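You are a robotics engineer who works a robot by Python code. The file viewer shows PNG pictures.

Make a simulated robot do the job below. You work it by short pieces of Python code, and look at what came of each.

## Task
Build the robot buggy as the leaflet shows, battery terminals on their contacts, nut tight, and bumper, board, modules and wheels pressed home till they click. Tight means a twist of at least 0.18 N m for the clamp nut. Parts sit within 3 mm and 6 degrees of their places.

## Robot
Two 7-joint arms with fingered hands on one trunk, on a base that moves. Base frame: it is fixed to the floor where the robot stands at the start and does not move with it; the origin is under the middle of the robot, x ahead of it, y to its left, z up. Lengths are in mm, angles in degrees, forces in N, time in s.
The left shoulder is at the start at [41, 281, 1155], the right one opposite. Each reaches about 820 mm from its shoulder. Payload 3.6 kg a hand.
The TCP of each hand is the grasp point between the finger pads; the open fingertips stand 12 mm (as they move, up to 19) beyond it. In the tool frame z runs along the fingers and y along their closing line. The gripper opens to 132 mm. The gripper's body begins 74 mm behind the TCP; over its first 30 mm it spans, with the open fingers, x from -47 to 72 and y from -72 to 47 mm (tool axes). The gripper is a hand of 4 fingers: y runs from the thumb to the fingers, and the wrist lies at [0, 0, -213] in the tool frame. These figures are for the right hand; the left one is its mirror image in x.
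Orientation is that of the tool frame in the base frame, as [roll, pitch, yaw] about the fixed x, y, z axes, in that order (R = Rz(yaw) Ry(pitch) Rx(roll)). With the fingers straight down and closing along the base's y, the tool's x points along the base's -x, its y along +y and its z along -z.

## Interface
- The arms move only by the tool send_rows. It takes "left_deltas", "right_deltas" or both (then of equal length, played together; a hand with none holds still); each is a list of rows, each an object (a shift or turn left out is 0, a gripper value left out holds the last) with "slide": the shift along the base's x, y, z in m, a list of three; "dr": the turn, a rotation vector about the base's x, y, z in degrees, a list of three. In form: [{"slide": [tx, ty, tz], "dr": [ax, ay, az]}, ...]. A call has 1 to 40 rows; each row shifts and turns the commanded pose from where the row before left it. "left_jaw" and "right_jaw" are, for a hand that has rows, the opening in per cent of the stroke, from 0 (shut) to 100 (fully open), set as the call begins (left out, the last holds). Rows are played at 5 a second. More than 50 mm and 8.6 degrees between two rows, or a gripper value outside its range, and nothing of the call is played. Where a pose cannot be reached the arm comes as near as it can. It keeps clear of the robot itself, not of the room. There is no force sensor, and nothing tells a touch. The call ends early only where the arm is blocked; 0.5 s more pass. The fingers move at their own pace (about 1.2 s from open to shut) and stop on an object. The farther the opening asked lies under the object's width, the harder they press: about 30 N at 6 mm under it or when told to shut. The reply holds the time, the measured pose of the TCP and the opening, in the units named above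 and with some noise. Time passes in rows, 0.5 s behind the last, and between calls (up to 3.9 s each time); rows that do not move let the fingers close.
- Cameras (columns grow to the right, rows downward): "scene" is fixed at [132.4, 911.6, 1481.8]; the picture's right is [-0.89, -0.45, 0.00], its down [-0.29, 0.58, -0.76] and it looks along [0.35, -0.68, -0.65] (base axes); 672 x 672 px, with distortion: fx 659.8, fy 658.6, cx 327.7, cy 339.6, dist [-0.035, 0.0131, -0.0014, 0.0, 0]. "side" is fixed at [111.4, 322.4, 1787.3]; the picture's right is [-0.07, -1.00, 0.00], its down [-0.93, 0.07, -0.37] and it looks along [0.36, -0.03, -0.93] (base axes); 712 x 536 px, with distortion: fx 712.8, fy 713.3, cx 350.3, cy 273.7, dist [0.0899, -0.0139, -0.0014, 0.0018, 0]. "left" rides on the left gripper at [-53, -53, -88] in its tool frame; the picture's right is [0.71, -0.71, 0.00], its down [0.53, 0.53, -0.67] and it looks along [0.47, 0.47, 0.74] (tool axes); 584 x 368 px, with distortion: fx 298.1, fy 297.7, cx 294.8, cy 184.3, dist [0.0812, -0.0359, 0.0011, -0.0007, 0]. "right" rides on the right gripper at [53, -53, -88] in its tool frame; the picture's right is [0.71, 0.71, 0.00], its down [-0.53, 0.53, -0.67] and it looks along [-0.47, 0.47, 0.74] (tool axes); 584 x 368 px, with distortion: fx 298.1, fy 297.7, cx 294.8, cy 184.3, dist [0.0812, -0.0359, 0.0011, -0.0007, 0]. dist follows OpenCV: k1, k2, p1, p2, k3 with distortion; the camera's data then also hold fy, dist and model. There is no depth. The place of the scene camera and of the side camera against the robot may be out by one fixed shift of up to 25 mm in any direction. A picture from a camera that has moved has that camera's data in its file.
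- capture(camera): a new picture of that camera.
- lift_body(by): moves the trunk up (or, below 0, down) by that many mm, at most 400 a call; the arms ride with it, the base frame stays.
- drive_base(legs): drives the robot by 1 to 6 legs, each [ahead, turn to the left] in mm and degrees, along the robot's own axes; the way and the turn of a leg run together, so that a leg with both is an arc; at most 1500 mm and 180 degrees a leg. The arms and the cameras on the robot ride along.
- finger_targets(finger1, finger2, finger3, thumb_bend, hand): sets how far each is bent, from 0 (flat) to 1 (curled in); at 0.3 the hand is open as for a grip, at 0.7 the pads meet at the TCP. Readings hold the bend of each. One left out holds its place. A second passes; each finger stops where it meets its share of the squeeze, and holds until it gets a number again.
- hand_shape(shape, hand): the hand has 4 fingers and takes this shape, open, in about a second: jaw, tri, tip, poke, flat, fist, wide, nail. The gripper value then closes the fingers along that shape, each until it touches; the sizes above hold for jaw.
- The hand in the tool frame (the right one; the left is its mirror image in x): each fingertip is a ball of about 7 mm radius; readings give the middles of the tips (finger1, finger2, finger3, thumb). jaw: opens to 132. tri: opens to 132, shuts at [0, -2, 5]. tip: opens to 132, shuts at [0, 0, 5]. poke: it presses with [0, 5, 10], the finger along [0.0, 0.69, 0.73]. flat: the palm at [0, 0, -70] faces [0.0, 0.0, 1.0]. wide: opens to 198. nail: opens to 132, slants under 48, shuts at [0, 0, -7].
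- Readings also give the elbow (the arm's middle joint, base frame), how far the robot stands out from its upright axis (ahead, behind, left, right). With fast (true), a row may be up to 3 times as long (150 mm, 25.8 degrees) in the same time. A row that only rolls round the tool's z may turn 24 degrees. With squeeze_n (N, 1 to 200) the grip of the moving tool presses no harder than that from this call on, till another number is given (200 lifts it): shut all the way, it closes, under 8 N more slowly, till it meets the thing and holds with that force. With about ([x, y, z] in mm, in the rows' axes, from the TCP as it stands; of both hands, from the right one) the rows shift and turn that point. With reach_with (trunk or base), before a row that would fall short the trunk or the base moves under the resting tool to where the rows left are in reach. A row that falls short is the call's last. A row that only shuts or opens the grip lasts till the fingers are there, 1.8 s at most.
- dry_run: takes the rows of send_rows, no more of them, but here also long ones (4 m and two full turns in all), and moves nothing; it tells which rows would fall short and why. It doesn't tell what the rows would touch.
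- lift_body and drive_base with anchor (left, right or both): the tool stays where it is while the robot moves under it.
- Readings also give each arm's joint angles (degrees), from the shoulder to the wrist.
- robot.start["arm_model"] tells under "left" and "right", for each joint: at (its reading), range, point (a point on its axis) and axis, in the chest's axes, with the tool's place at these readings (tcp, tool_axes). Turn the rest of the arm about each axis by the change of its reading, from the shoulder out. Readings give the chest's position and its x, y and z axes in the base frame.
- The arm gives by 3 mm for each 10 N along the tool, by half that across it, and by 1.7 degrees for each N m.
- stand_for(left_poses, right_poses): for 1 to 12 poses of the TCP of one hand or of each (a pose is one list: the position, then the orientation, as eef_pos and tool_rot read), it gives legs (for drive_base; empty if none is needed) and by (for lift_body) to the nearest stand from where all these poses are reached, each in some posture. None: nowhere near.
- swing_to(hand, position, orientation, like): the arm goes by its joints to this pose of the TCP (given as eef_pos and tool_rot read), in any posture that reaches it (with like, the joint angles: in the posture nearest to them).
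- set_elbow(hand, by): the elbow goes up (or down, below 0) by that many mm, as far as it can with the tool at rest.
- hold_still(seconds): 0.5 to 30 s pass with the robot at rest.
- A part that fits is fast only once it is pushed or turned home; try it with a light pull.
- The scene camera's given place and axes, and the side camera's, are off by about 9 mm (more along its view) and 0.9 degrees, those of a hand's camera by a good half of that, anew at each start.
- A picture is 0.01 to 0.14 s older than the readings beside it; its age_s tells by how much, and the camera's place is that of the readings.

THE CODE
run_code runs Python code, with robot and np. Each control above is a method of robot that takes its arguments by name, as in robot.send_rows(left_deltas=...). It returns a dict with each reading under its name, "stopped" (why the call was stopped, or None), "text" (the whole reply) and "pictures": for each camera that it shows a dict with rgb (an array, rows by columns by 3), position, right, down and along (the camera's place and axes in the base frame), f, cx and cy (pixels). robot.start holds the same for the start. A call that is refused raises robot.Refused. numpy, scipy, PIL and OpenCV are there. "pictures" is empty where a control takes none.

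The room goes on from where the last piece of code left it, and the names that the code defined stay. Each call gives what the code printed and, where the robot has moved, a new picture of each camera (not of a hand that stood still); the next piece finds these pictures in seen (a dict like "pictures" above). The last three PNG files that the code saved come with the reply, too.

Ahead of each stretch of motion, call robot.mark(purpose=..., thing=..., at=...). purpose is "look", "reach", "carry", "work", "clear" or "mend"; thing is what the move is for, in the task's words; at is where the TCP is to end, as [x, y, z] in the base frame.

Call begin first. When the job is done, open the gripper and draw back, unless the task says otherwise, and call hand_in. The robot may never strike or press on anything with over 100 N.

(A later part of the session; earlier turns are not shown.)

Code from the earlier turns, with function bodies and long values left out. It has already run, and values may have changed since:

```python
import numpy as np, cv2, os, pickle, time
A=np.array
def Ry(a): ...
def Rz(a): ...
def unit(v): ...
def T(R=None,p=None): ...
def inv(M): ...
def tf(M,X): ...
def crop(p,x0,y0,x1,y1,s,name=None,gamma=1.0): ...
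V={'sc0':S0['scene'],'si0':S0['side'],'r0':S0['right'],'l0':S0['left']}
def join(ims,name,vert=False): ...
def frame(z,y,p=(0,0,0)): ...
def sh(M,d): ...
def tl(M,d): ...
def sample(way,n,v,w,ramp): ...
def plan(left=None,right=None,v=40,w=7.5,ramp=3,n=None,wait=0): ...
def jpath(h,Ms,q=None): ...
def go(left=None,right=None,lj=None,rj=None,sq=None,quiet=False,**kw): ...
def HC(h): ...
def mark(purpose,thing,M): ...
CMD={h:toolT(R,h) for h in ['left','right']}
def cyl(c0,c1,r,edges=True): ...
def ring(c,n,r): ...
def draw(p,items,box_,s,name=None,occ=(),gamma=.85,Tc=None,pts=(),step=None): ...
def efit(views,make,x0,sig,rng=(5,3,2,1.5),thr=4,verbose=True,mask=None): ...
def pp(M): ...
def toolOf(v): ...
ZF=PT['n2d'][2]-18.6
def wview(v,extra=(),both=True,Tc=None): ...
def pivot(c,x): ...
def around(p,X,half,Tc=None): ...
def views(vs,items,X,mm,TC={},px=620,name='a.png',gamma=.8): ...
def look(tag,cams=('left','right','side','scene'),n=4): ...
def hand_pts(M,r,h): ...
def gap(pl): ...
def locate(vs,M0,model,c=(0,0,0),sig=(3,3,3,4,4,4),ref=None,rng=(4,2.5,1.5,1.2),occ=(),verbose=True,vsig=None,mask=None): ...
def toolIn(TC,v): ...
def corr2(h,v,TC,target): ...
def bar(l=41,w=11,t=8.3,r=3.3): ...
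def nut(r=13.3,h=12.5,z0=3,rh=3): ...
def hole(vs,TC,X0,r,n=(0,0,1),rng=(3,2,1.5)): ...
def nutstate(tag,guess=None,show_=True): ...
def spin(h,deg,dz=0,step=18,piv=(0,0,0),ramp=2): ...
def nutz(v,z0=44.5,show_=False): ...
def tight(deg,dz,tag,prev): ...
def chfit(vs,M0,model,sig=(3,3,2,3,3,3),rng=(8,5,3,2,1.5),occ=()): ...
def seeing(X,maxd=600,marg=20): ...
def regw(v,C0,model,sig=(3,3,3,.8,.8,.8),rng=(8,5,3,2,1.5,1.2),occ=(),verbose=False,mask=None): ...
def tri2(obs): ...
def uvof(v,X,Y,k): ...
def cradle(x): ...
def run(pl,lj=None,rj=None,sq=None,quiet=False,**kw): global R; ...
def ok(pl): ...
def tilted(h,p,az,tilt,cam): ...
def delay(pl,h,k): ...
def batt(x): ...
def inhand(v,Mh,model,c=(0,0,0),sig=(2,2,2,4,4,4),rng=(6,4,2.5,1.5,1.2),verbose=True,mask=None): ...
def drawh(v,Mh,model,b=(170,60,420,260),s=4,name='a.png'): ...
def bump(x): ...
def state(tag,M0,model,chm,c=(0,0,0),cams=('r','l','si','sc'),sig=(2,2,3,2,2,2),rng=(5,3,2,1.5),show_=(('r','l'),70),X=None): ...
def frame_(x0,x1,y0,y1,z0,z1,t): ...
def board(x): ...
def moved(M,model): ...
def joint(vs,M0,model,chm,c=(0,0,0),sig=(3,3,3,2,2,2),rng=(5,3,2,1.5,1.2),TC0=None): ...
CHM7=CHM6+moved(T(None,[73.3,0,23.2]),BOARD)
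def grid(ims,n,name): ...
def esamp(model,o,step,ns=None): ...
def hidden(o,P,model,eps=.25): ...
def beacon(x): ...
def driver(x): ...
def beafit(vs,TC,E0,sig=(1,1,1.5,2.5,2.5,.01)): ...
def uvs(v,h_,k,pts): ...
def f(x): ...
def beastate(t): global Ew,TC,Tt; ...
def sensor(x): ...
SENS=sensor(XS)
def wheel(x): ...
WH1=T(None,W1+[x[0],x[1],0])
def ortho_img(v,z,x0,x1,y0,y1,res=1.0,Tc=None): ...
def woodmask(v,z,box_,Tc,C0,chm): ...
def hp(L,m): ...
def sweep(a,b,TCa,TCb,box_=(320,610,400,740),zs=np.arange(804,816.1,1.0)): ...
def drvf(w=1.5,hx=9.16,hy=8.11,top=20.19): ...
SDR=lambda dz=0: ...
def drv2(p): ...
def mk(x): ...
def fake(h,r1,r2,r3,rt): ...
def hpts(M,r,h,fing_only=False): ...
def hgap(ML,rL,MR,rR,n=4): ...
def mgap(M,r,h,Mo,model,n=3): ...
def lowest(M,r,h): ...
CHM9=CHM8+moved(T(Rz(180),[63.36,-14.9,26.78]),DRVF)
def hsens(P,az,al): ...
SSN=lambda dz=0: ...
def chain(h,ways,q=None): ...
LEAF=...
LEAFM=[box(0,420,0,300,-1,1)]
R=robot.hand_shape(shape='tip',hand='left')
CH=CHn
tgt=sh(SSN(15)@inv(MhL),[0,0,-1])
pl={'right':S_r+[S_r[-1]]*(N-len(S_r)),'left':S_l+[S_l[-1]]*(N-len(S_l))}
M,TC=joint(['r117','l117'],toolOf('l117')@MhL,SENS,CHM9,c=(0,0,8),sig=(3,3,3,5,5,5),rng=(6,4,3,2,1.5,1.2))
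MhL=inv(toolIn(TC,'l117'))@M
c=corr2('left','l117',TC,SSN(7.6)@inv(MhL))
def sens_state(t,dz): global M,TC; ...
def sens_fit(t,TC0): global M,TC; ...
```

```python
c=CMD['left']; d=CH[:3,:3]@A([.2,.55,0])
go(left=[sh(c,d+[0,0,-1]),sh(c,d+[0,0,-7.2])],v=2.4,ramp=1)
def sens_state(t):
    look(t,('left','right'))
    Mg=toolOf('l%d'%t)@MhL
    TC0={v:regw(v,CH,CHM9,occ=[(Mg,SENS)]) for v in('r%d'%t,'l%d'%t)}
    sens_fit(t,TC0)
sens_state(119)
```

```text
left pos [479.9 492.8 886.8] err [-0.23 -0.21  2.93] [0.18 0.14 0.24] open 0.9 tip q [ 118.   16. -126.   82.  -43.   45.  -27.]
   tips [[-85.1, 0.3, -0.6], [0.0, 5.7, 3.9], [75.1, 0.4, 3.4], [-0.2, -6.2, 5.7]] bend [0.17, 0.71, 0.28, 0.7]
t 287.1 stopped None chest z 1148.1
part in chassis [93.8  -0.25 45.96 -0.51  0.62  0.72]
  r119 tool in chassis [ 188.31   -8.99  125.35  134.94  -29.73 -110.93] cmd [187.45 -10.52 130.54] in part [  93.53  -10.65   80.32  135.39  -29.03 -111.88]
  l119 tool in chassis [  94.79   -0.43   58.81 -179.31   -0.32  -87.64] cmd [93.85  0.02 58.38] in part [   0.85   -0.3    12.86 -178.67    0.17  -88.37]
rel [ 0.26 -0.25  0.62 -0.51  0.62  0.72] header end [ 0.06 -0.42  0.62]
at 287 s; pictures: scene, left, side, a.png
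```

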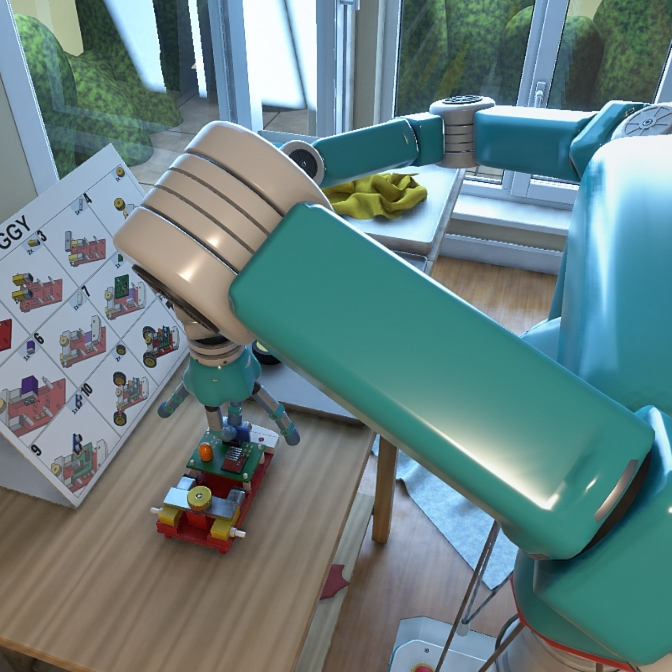

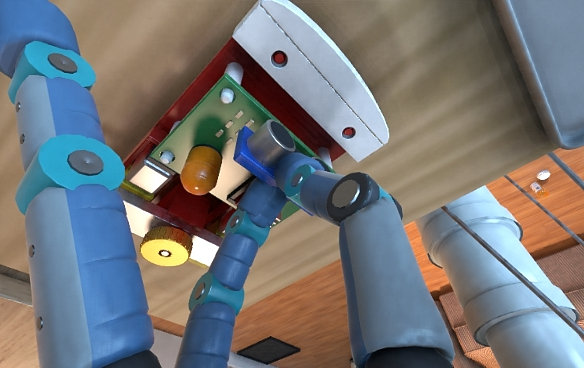

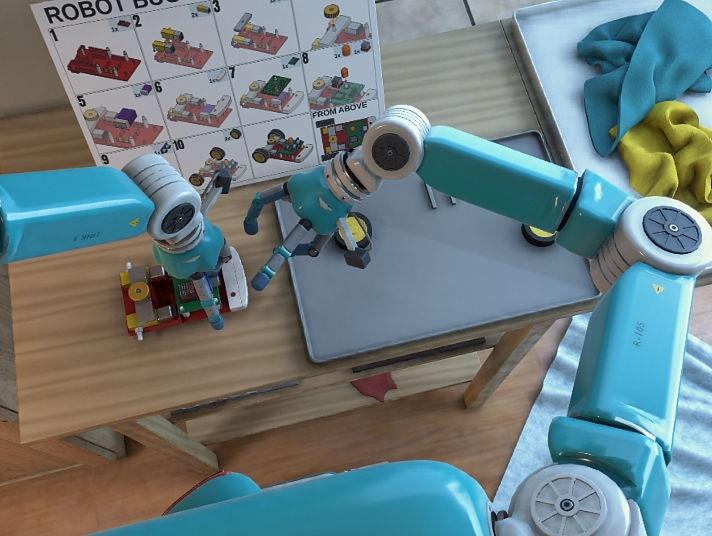

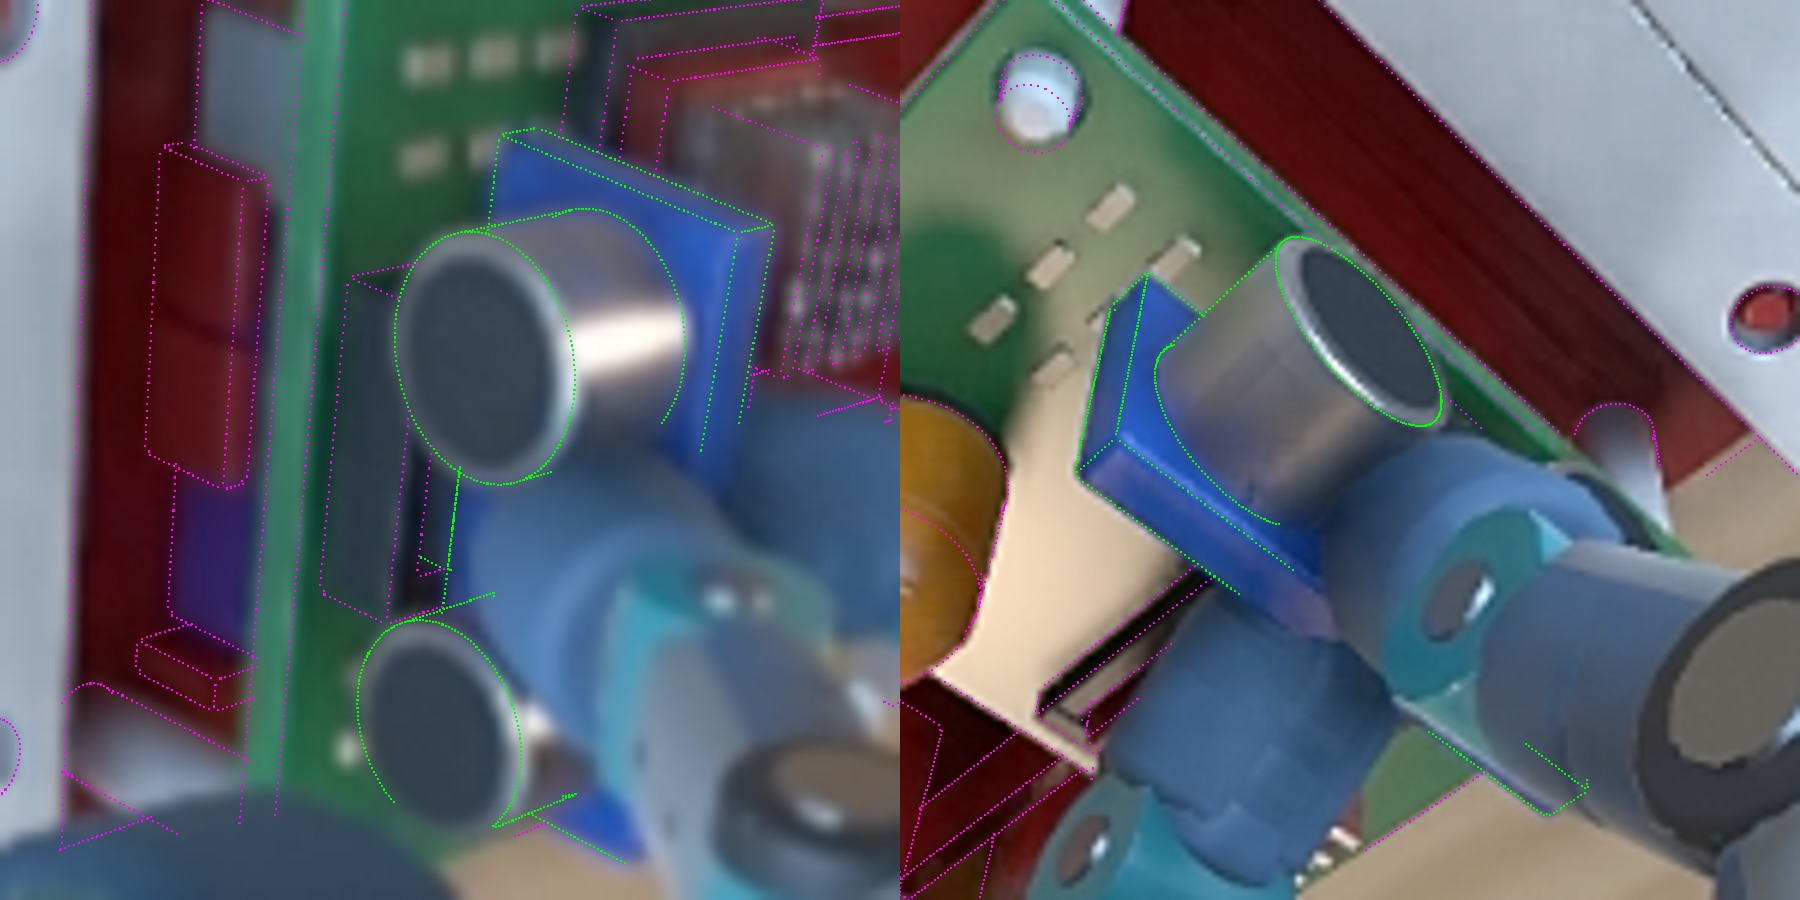

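```python
cS0=CMD['left'].copy()
mark('work','sensor module',sh(cS0,[0,0,-5]))
go(left=sh(cS0,[0,0,-5]),v=1.8,ramp=1)
sens_state(120)
```

```text
left pos [479.7 493.9 884. ] err [-0.43  0.89  5.13] [ 0.17 -0.27  0.34] open 1.3 tip q [ 118.   16. -126.   82.  -44.   44.  -27.]
   tips [[-85.1, 0.3, -0.6], [0.0, 5.7, 3.9], [75.1, 0.4, 3.4], [-0.2, -6.2, 5.7]] bend [0.17, 0.71, 0.28, 0.7]
t 288.0 stopped None chest z 1148.7
part in chassis [93.13  0.14 45.04 -0.53  0.22  0.53]
  r120 tool in chassis [ 188.42   -9.42  125.49  135.01  -29.73 -110.87] cmd [187.45 -10.52 130.54] in part [  94.89  -11.19   80.71  135.02  -29.16 -111.41]
  l120 tool in chassis [  94.26   -0.04   57.3  -179.17   -0.29  -87.57] cmd [93.85  0.02 53.38] in part [   1.08   -0.3    12.26 -178.93    0.24  -88.1 ]
rel [-0.41  0.14 -0.3  -0.53  0.22  0.53] header end [-0.48 -0.04 -0.3 ]
at 288 s; pictures: scene, side, a.png
```

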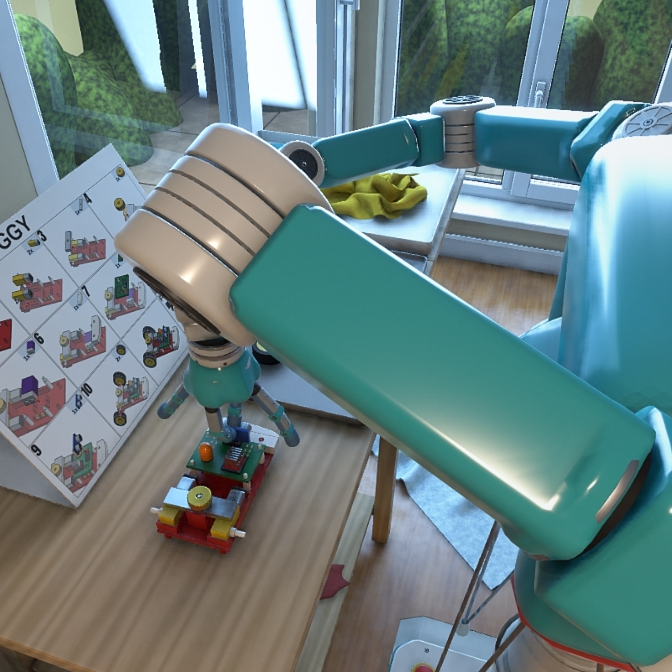

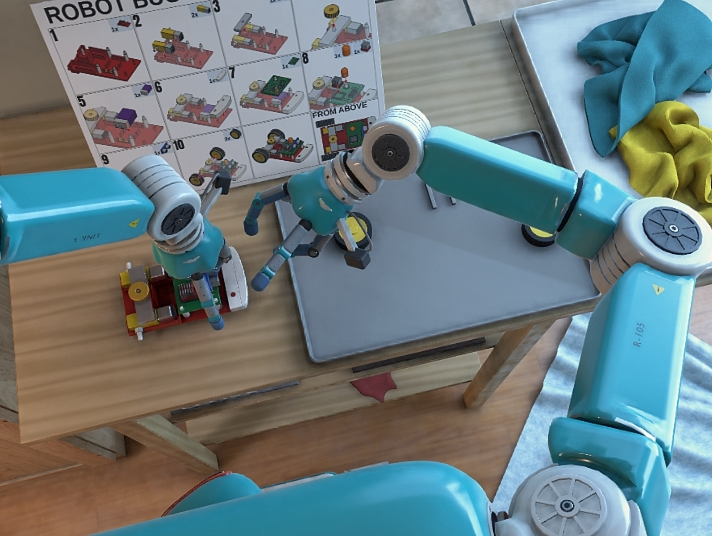

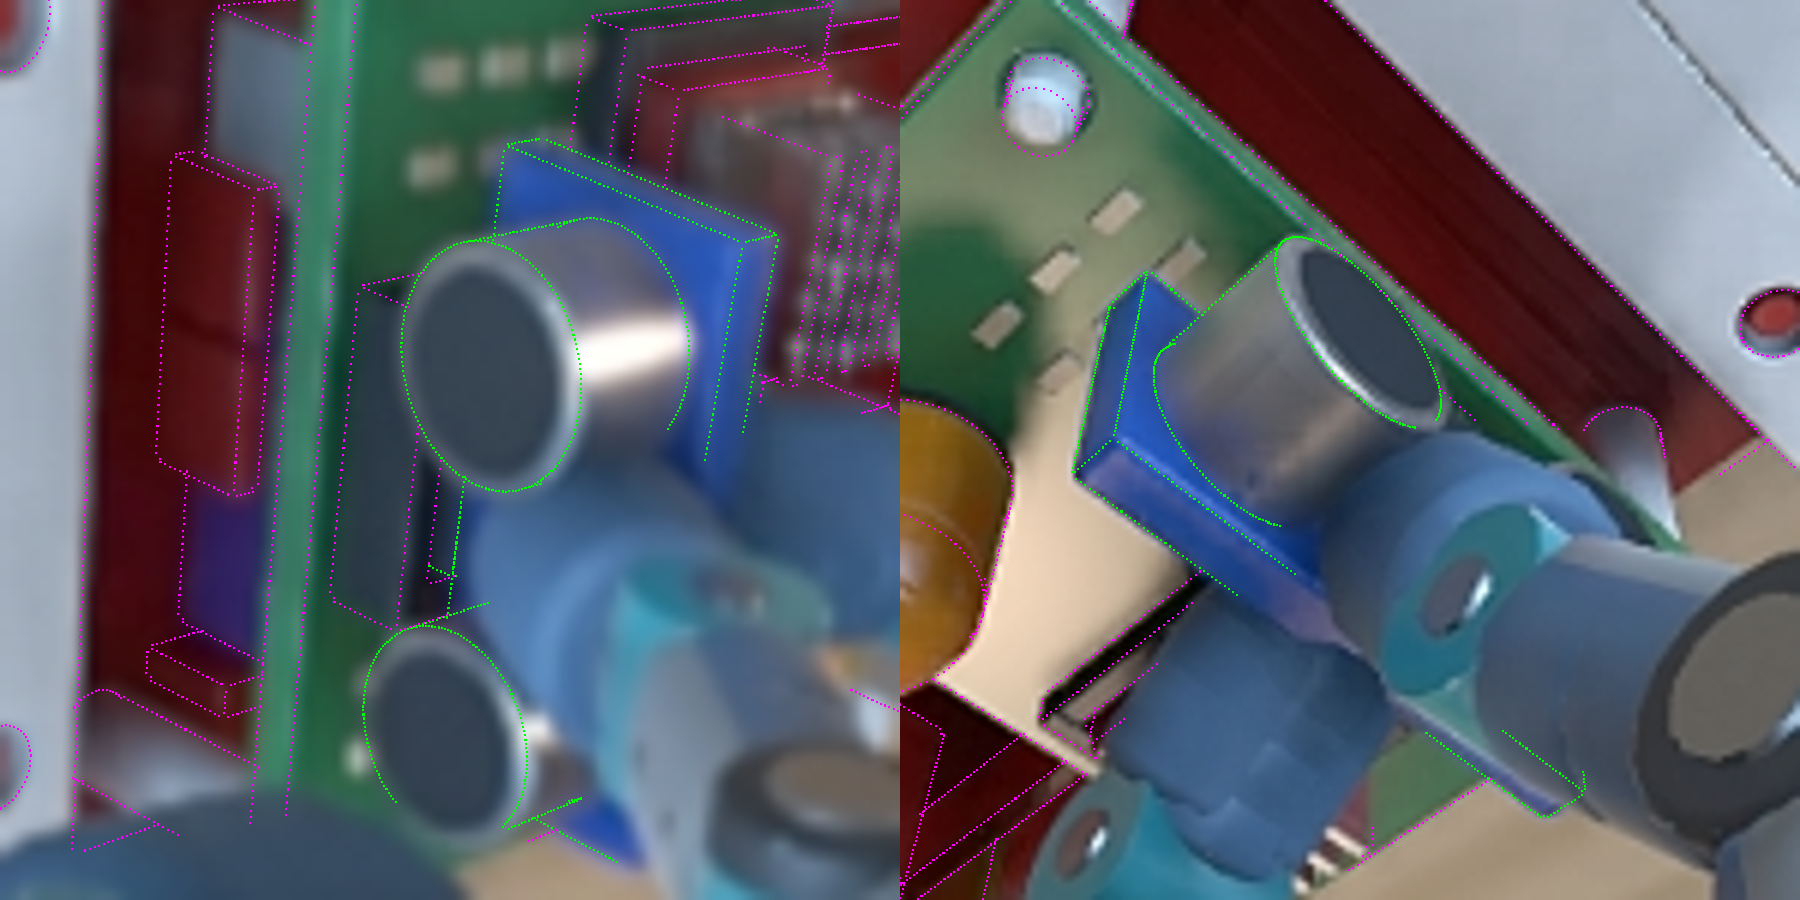

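```python
mark('work','sensor module',sh(cS0,[0,0,3.2]))
go(left=sh(cS0,[0,0,3.2]),v=3,ramp=1)
look(121,('left','right'))
join([crop(V[v],190,0,370,140,5,gamma=.7) for v in('r120','r121')],'b.png')
join([crop(V[v],140,30,400,230,3.5,gamma=.7) for v in('l120','l121')],'a.png')
```

```text
left pos [479.4 494.4 889.6] err [-0.73  1.39  2.53] [ 0.03 -0.1   0.34] open 1.0 tip q [ 118.   16. -126.   83.  -43.   45.  -27.]
   tips [[-85.1, 0.3, -0.6], [0.0, 5.7, 3.9], [75.1, 0.4, 3.4], [-0.2, -6.2, 5.7]] bend [0.17, 0.71, 0.28, 0.7]
t 289.2 stopped None chest z 1147.6
at 289 s; pictures: scene, left, side, b.png, a.png
```

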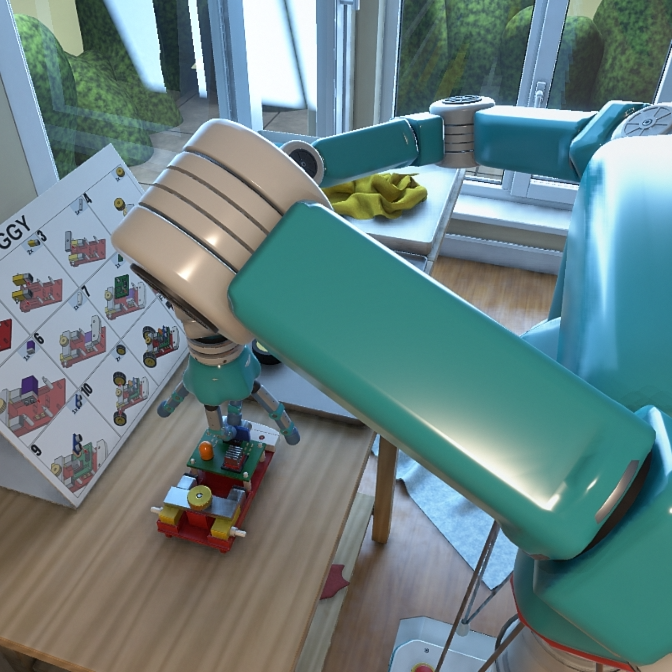

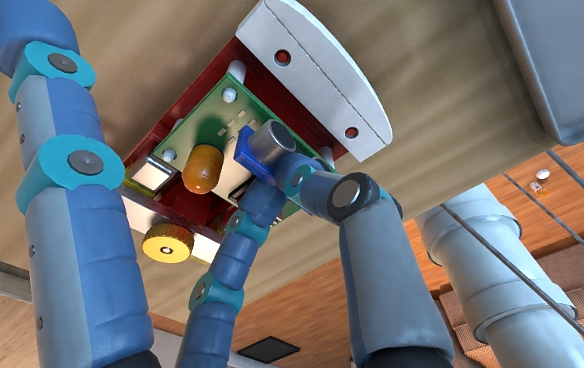

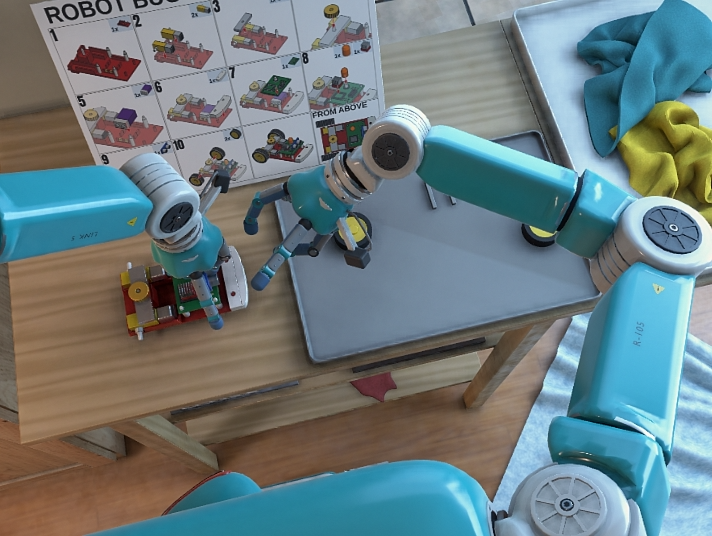

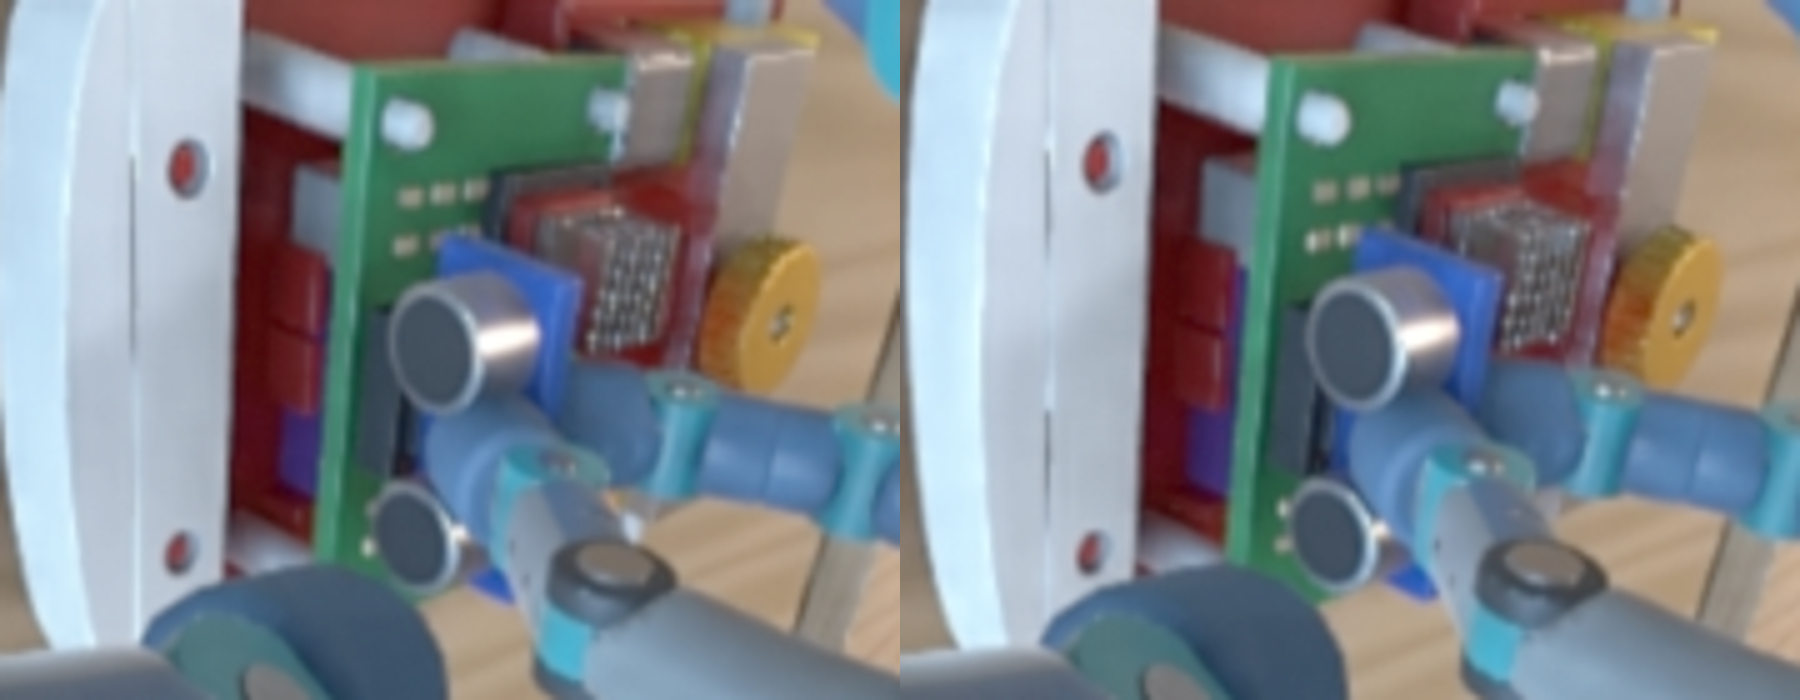

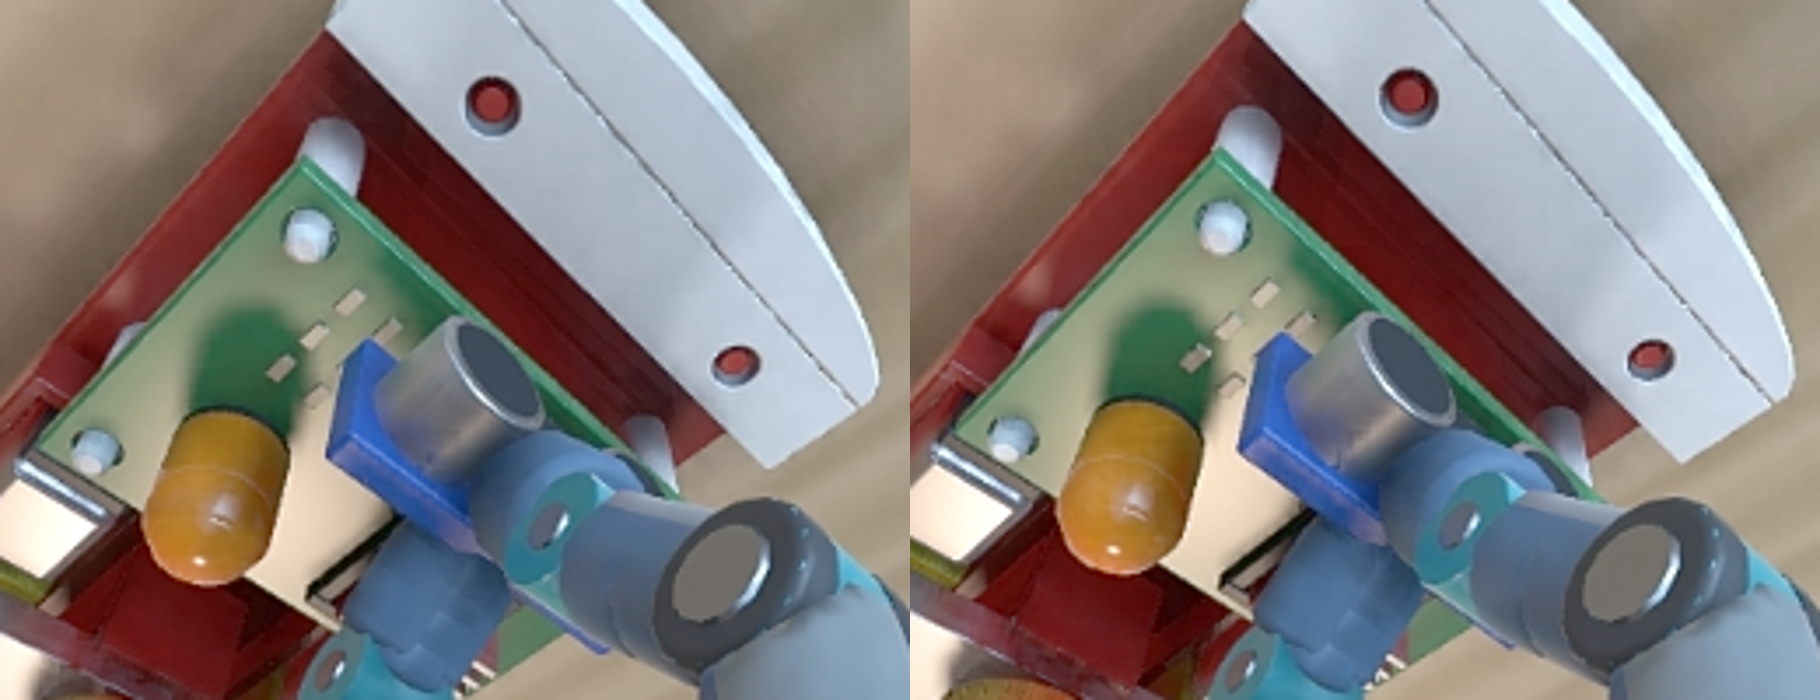

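```python
CHM10=CHM9+moved(T(None,[93.54,0,45.2]),SENS)
print([m for m in CHM10 if m[0] in('box','cyl') and m[1][0]<45 and m[2][2]>15])
c1=seeing(tf(CH,[-14.4,-52,11]),260); c2=seeing(tf(CH,[-14.4,52,11]),260); print(c1[-40:]); print(c2[-40:])
join([crop(V['r117'],170,170,330,340,5,gamma=.9),crop(V['r114'],190,210,370,368,5.3)],'a.png')
join([crop(V['l103'],310,40,410,140,8,gamma=.7),crop(V['sc121'],140,470,260,570,8,gamma=.7)],'b.png')
```

```text
[('box', array([-14. , -12.2,   0. ]), array([14. , 12.2, 22. ]), True), ('box', array([-14. , -12.2,  22. ]), array([-11.8,  12.2,  25.5]), True), ('box', array([ 11.8, -12.2,  22. ]), array([14. , 12.2, 25.5]), True), ('cyl', array([ 0.,  0., 22.]), array([ 0.,  0., 40.]), 2.7, True), ('box', array([-25.7,  22. ,   0. ]), array([13.3, 40.4, 22. ]), True), ('box', array([13.3, 22.5,  1. ]), array([38., 40., 21.]), False), ('box', array([-25.7, -40.4,   0. ]), array([ 13.3, -22. ,  22. ]), True), ('box', array([ 13.3, -40. ,   1. ]), array([ 38. , -22.5,  21. ]), False), ('box', array([-11., -41.,  22.]), array([11., 41., 30.]), True), ('cyl', array([ 0. ,  0. , 33.3]), array([ 0. ,  0. , 41.6]), 13.5, True), ('box', array([ 44.31, -39.93,  23.2 ]), array([102.29,  39.93,  26.78]), True)]
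[('l76', 171), ('r76', 221), ('l77', 171), ('l78', 119), ('l79', 120), ('l80', 121), ('l81', 119), ('l82', 120), ('l88', 120), ('l89', 120), ('l90', 120), ('l91', 120), ('r91', 159), ('l92', 122), ('r92', 156), ('l93', 120), ('l96', 119), ('l97', 120), ('l98', 120), ('l99', 119), ('l100', 120), ('l101', 120), ('l102', 120), ('l103', 169), ('l106', 169), ('r106', 189), ('r107', 181), ('l107', 169), ('r108', 179), ('l108', 169), ('r109', 179), ('l109', 171), ('r110', 180), ('l110', 170), ('l111', 170), ('l117', 251), ('l118', 246), ('l119', 241), ('l120', 242), ('l121', 244)]
[('l81', 189), ('r81', 237), ('l82', 190), ('l88', 190), ('l89', 190), ('l90', 190), ('l91', 190), ('l92', 192), ('l93', 190), ('l96', 190), ('r96', 185), ('l97', 190), ('r97', 185), ('l98', 190), ('r98', 181), ('l99', 190), ('r99', 177), ('l100', 190), ('r100', 174), ('l101', 190), ('r101', 177), ('l102', 190), ('r102', 177), ('l103', 244), ('l106', 244), ('r106', 221), ('r107', 215), ('l107', 244), ('r108', 213), ('l108', 245), ('r109', 213), ('l109', 246), ('r110', 214), ('l110', 246), ('l111', 246), ('l117', 226), ('l118', 221), ('l119', 215), ('l120', 216), ('l121', 218)]
Traceback (most recent call last):
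  File "code214", line 5, in <module>
    join([crop(V['l103'],310,40,410,140,8,gamma=.7),crop(V['sc121'],140,470,260,570,8,gamma=.7)],'b.png')
                                                         ~^^^^^^^^^
KeyError: 'sc121'
at 289 s; pictures: a.png
```

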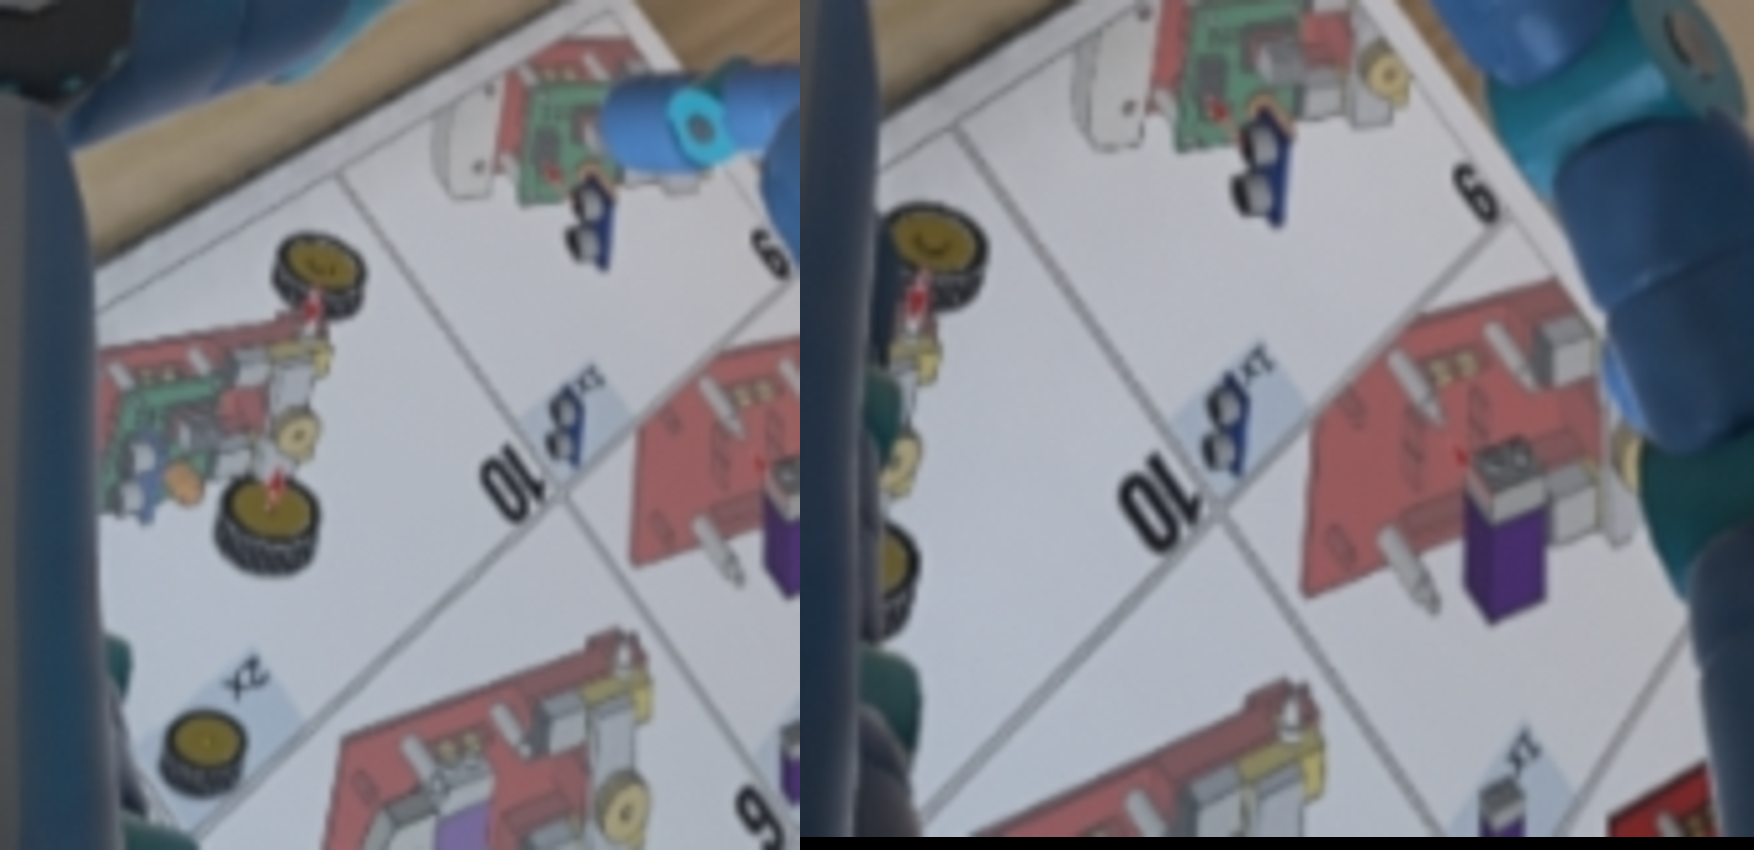

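```python
look(121,('side','scene'))
def shaft(x,s_):
    X,Zs,yt,yb,r,rb,a,b=x; d=unit([np.radians(a),s_,np.radians(b)]); P=lambda y:A([X,s_*52,Zs])+d*(y-52)
    return [cyl(P(40.4),P(yb),rb),cyl(P(yb),P(yt-1.2),r),cyl(P(yt-1.2),P(yt),r-1.,False),ring(P(yt),d,r-1.)]
SHF={}
ims=[]
for s_,vs in((-1,['l102','l103','l91','r106','r109','r76']),(1,['r102','r96','l117','l120','r109'])):
    TCs={}
    for v in vs:
        try: TCs[v]=regw(v,CH,CHM7,sig=(3,3,3,1.5,1.5,1.5))
        except Exception as e: print(v,e)
    x=efit([wview(v,[(CH,CHM7)],Tc=TCs[v]) for v in TCs],lambda x:(CH,shaft(x,s_)),[-14.4,11,57.7,46,3,5,0,0],[1,.5,1,1,.3,.3,1.5,1],rng=(3,2,1.5,1.2))
    SHF[s_]=x
    for v in list(TCs)[:5]:
        X=tf(CH,[-14.4,s_*50,11]); h=int(15*298/np.linalg.norm(TCs[v][:3,3]-X))
        ims.append(draw(V[v],[(CH,shaft(x,s_))],around(V[v],X,h,TCs[v]),185/h,Tc=TCs[v],gamma=.7))
grid(ims,5,'a.png')
```

```text
fit [-14.3    9.68  57.49  46.06   3.05   5.     0.6    0.19] | n [(122, 128), (88, 94), (120, 127), (0, 0), (0, 0), (0, 0)] med px [0.21, 0.35, 0.14, None, None, None]
fit [-14.44  11.23  57.84  46.     2.94   5.01  -0.49  -0.36] | n [(0, 0), (0, 0), (19, 70), (2, 2), (0, 0)] med px [None, None, 0.34, 0.92, None]
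at 289 s; pictures: a.png
```

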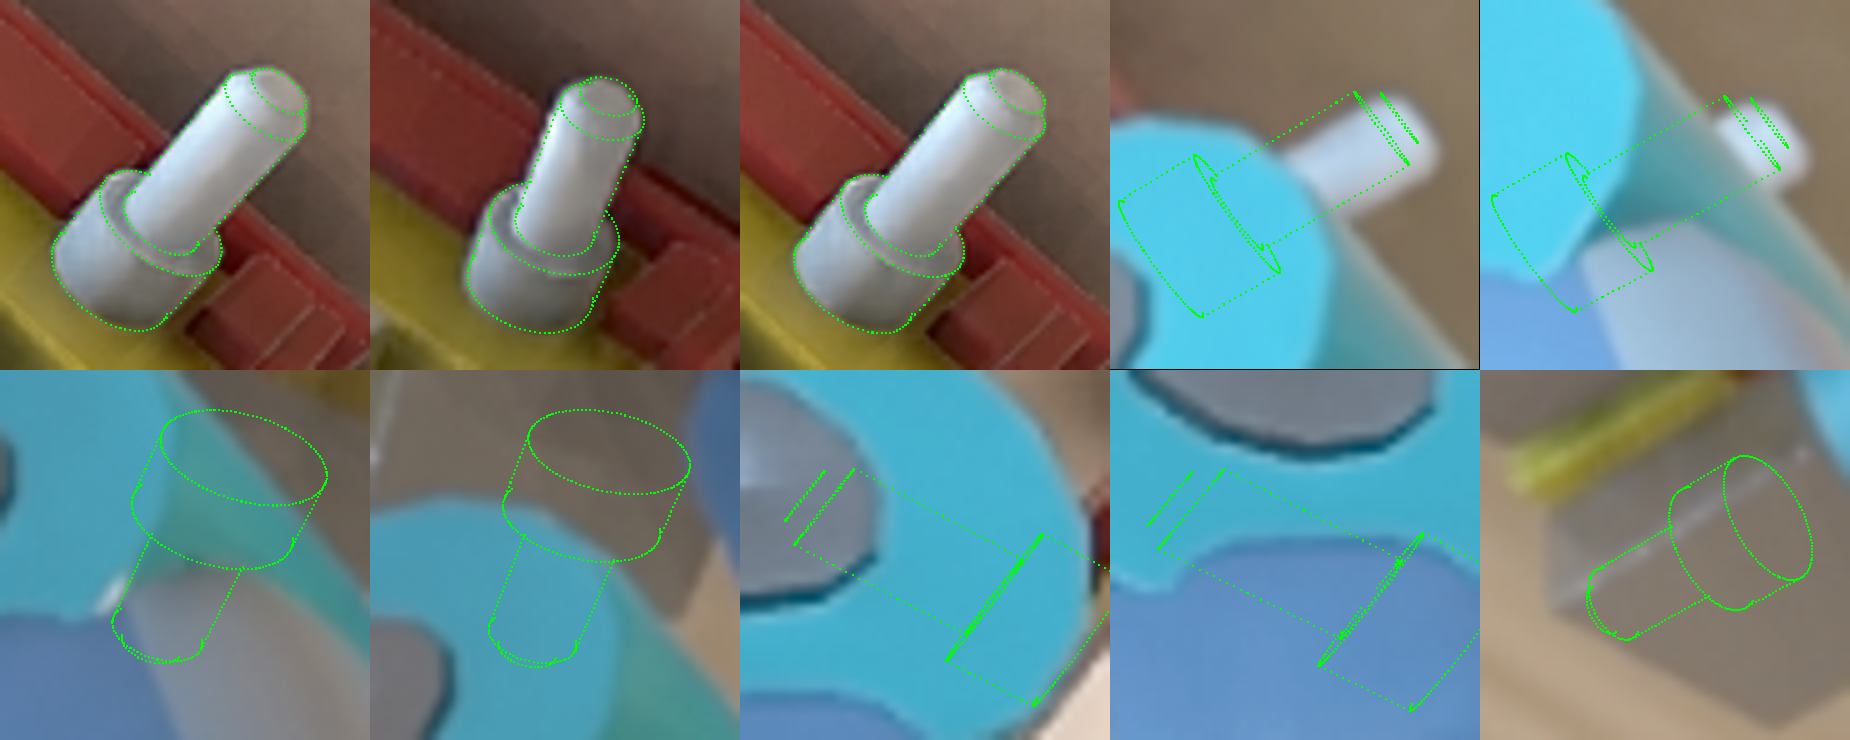

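```python
WHEEL=[cyl([0,0,0],[0,0,19.54],27.82),ring([0,0,19.54],[0,0,1],20.68),ring([0,0,19.54],[0,0,1],6.4),ring([0,0,0],[0,0,1],20.68)]
SH2=[m for s_ in(-1,1) for m in shaft([-14.6,10.8,57.8,46,3,5,0,0],s_)]
CHM11=CHM10+SH2
# wheel frame: X=u (up at the end), Z=n (cap)
def GRw(dl=7,n=12.5):
    G=frame([0,0,-1],[np.cos(np.radians(-45)),np.sin(np.radians(-45)),0],[0,0,n+5])
    return pivot([0,0,n],[0,0,0,0,-dl,0])@G
def GLw(phi=75,n=8.5,zt=10.3,sgn=1):
    w=A([np.sin(np.radians(phi)),0,np.cos(np.radians(phi))]); return frame(-w,[0,sgn,0],A([0,0,n])+zt*w)
GR=GRw(); GL=GLw(); print('R wrist',tf(GR,[0,0,-213]),'cam',tf(GR,[53,-53,-88]),'| L x',GL[:3,0],'cam',tf(GL,[-53,-53,-88]))
FLo=fake('left',(100,-13),(43,10.7),(36,10.5),(43,10.7)); FLc=fake('left',(100,-13),(31,10.3),(36,10.5),(31,10.3))
for nm,fl in(('open',FLo),('shut',FLc)):
    for rr in(31,40): print(nm,rr,hgap(GL,fl,GR,fake('right',rr,rr,rr,rr),5))
print([hgap(tl(GL,[0,0,-d]),FLo,GR,fake('right',31,31,31,31),2) for d in(15,30,50,70)])
print('R retreat',[hgap(GL,FLc,tl(GR,[0,0,-d]),fake('right',40,40,40,40),2) for d in(10,20,35,50)])
def hwheel(P,az,al): return T(Rz(az)@Ry(-al),P)@T(None,[0,0,-9.8])
HW=hwheel([462,435,950],100,37); print(HW[:3,:3])
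print(mgap(HW@GL,FLo,'left',CH,CHM11),lowest(HW@GR,fake('right',40,40,40,40),'right'))
def WS(s_,out=0,C=None,up=0):  # seated wheel on side s_, drawn out by out
    n=A([0,s_,0.]); u_=A([0,0,1.]); return (CH if C is None else C)@T(np.stack([u_,np.cross(n,u_),n],1),[-14.6,s_*(46.2+out),10.8+up])
qL=A(R['left_joint angles']); qR=A(R['right_joint angles'])
for nm,Mx in(('ho',HW@GL),('near',WS(-1,15,up=4)@GL),('near0',WS(-1,0,up=4)@GL),('ho',HW@GL),('far',WS(1,15,up=4)@GL),('far0',WS(1,0,up=4)@GL)):
    S=sample([CMD['left'] if nm=='ho' and 'prev' not in dir() else prev,Mx],10,40,7.5,1) if 'prev' in dir() else sample([CMD['left'],Mx],10,40,7.5,1)
    J=jpath('left',S,qL); qL=J[-1,:7]; prev=Mx; print(nm,pp(Mx).round(0),tf(Mx,[0,0,-213]).round(0),J[-1].round(0),mgap(Mx,FLc,'left',CH,CHM11,2))
del prev
```

```text
R wrist [-26.57   0.   228.88] cam [-11.33  74.95 104.81] | L x [-0.26  0.    0.97] cam [108.67 -53.   -17.25]
open 31 [('Lf2-Rf1', 6.9), ('Lth-Rf2', 6.9), ('Lf3-Rf2', 7.3), ('Lf3-Rf1', 7.3), ('Lth-Rf3', 13.7)]
open 40 [('Lf2-Rf1', 1.6), ('Lth-Rf2', 1.6), ('Lf3-Rf2', 8.9), ('Lf3-Rf1', 8.9), ('Lth-Rf3', 15.0)]
shut 31 [('Lf2-Rf1', -0.5), ('Lth-Rf2', -0.5), ('Lth-Rf3', 7.2), ('Lf2-Rth', 7.2), ('Lf3-Rf2', 7.3)]
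shut 40 [('Lf2-Rf1', -4.9), ('Lth-Rf2', -4.9), ('Lf3-Rf2', 8.9), ('Lf3-Rf1', 8.9), ('Lth-Rf3', 11.8)]
[[('Lf2-Rf1', 5.5), ('Lth-Rf2', 5.5)], [('Lf2-Rf1', 4.4), ('Lth-Rf2', 4.4)], [('Lth-Rf2', 13.0), ('Lf2-Rf1', 13.0)], [('Lth-Rf2', 25.6), ('Lf2-Rf1', 25.6)]]
R retreat [[('Lf2-Rf1', -1.2), ('Lth-Rf2', -1.2)], [('Lth-Rf2', 6.5), ('Lf2-Rf1', 6.5)], [('Lf3-Rf2', 11.0), ('Lf3-Rf1', 11.0)], [('Lf3-Rf2', 9.1), ('Lf3-Rf1', 9.1)]]
[[-0.14 -0.98  0.1 ]
 [ 0.79 -0.17 -0.59]
 [ 0.6   0.    0.8 ]]
[(25.6, 'f10', [54.0, -28.0, 80.0]), (37.1, 'f10', [54.0, -28.0, 80.0]), (38.9, 'f10', [54.0, -28.0, 80.0])] (924.3, 'f30')
ho [461. 442. 957. 180. -38. -80.] [ 438.  571. 1125.] [ 119.   32. -124.  101.   -6.   15.   22.    0.] [(25.6, 'f10', [54.0, -28.0, 80.0]), (37.1, 'f10', [54.0, -28.0, 80.0])]
near [ 390.  587.  850. -180.   15. -170.] [ 336.  578. 1056.] [ 126.   20. -139.  121. -114.   26.   44.    0.] [(16.5, 'f10', [-15.0, 21.0, 63.0]), (17.3, 'th0', [16.0, -70.0, 15.0])]
near0 [ 405.  590.  850. -180.   15. -170.] [ 351.  580. 1056.] [ 126.   19. -141.  118. -110.   23.   39.    0.] [(2.7, 'th0', [16.0, -55.0, 15.0]), (6.4, 'th0', [16.0, -55.0, 15.0])]
ho [461. 442. 957. 180. -38. -80.] [ 438.  571. 1125.] [ 112.   36. -114.  102.  -38.   19.   50.    0.] [(25.6, 'f10', [54.0, -28.0, 80.0]), (37.1, 'f10', [54.0, -28.0, 80.0])]
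far [533. 612. 850. 180.  15.  10.] [ 587.  622. 1056.] [ 105.   12. -146.   50.  -11.   67.  112.    0.] [(16.5, 'f10', [-15.0, -21.0, 63.0]), (17.3, 'f20', [16.0, 70.0, 15.0])]
far0 [518. 610. 850. 180.  15.  10.] [ 572.  619. 1056.] [ 108.   14. -146.   57.  -11.   63.  113.    0.] [(2.7, 'f20', [16.0, 55.0, 15.0]), (6.4, 'f20', [16.0, 55.0, 15.0])]
at 289 s; pictures: none, as the robot has not moved
```

```python
GR=GRw(5,13.8); GL=GLw(80,8)
for nm,fl in(('open',FLo),('shut',FLc)):
    for rr in(31,37): print(nm,rr,hgap(GL,fl,GR,fake('right',rr,rr,rr,rr),4))
print([hgap(tl(GL,[0,0,-d]),FLo,GR,fake('right',31,31,31,31),1) for d in(10,20,30,40,50,70)])
print(mgap(WS(-1,0,up=4)@GL,FLc,'left',CH,CHM11,4))
HW=hwheel([462,435,950],100,40)
PW=lambda W:T(Rz(100),[W[0,3],W[1,3],ZF])
PW1=PW(WH1)@GR; PW10=sh(PW1,[0,0,34]); print(pp(PW1))
l0=sh(cS0,[0,0,-.6]); HL0=tl(HW@GL,[0,0,-62])
keep=CMD['left']; CMD['left']=l0
pll=plan(left=[sh(l0,[0,2,45]),HL0],v=25,w=7.8)['left']; CMD['left']=keep
plr=plan(right=[PW10],v=25,w=6)['right']
S_l=[l0]*3+pll; S_r=plr; N=max(len(S_l),len(S_r)); pl={'left':S_l+[S_l[-1]]*(N-len(S_l)),'right':S_r+[S_r[-1]]*(N-len(S_r))}
print(N,len(plr)); ok(pl)
fl=fake('left',95,16,95,16); fr=fake('right',95,22,95,22)
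for i in range(0,N,2): print(i,hgap(pl['left'][i],fl,pl['right'][i],fr,1),mgap(pl['left'][i],fl,'left',CH,CHM11,1),lowest(pl['right'][i],fr,'right'),mgap(pl['right'][i],fr,'right',WH1,WHEEL,1))
print(mgap(PW10,fake('right',95,73,95,73),'right',LEAF,LEAFM,1))
```

```text
open 31 [('Lf2-Rf1', 7.6), ('Lth-Rf2', 7.6), ('Lf3-Rf2', 8.1), ('Lf3-Rf1', 8.1)]
open 37 [('Lth-Rf2', 4.2), ('Lf2-Rf1', 4.2), ('Lf3-Rf2', 9.0), ('Lf3-Rf1', 9.0)]
shut 31 [('Lf2-Rf1', 0.2), ('Lth-Rf2', 0.2), ('Lf2-Rth', 7.6), ('Lth-Rf3', 7.6)]
shut 37 [('Lf2-Rf1', -2.6), ('Lth-Rf2', -2.6), ('Lf3-Rf2', 9.0), ('Lf3-Rf1', 9.0)]
[[('Lf2-Rf1', 6.9)], [('Lf2-Rf1', 5.3)], [('Lth-Rf2', 5.6)], [('Lf2-Rf1', 9.5)], [('Lth-Rf2', 15.2)], [('Lf3-Rf2', 27.6)]]
[(2.2, 'th0', [16.0, -54.0, 15.0]), (5.9, 'th0', [16.0, -54.0, 15.0]), (6.0, 'th0', [16.0, -54.0, 15.0]), (7.6, 'th0', [18.0, -55.0, 18.0])]
[547.97 288.13 831.84 176.46  -3.53 145.11]
21 12
DRY: ['every row is in reach']
0 [('Lpa-Rf2', 24.7)] [(-0.6, 'th0', [110.0, 1.0, 53.0])] (906.0, 'f30') [(94.6, 'f30', [21.0, 88.0, 101.0])]
2 [('Lca-Rf2', 31.7)] [(-0.6, 'th0', [110.0, 1.0, 53.0])] (900.3, 'f30') [(82.6, 'f30', [27.0, 73.0, 95.0])]
4 [('Lca-Rf2', 44.8)] [(2.9, 'th0', [110.0, 1.0, 59.0])] (888.1, 'f30') [(61.3, 'f30', [40.0, 38.0, 83.0])]
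6 [('Lth-Rf1', 74.7)] [(30.8, 'f20', [76.0, -1.0, 91.0])] (877.0, 'f30') [(50.7, 'f30', [54.0, 3.0, 72.0])]
8 [('Lth-Rf1', 103.4)] [(45.3, 'f20', [78.0, -8.0, 107.0])] (867.1, 'th0') [(34.5, 'th0', [-25.0, 5.0, 62.0])]
10 [('Lth-Rf1', 132.4)] [(55.9, 'f20', [82.0, -16.0, 119.0])] (853.5, 'th0') [(20.9, 'th0', [-14.0, -15.0, 49.0])]
12 [('Lf3-Rf1', 135.7)] [(67.4, 'f20', [86.0, -24.0, 131.0])] (851.3, 'th0') [(18.7, 'th0', [-13.0, -18.0, 46.0])]
14 [('Lf3-Rwr', 133.3)] [(67.9, 'f10', [25.0, 35.0, 116.0])] (851.3, 'th0') [(18.7, 'th0', [-13.0, -18.0, 46.0])]
16 [('Lf3-Rwr', 122.0)] [(68.6, 'f10', [20.0, 9.0, 118.0])] (851.3, 'th0') [(18.7, 'th0', [-13.0, -18.0, 46.0])]
18 [('Lf3-Rwr', 115.4)] [(72.8, 'f10', [20.0, -17.0, 122.0])] (851.3, 'th0') [(18.7, 'th0', [-13.0, -18.0, 46.0])]
20 [('Lf3-Rwr', 115.0)] [(75.1, 'f10', [22.0, -28.0, 124.0])] (851.3, 'th0') [(18.7, 'th0', [-13.0, -18.0, 46.0])]
[(64.0, 'f30', [20.0, 23.0, -73.0])]
at 289 s; pictures: scene, side
```

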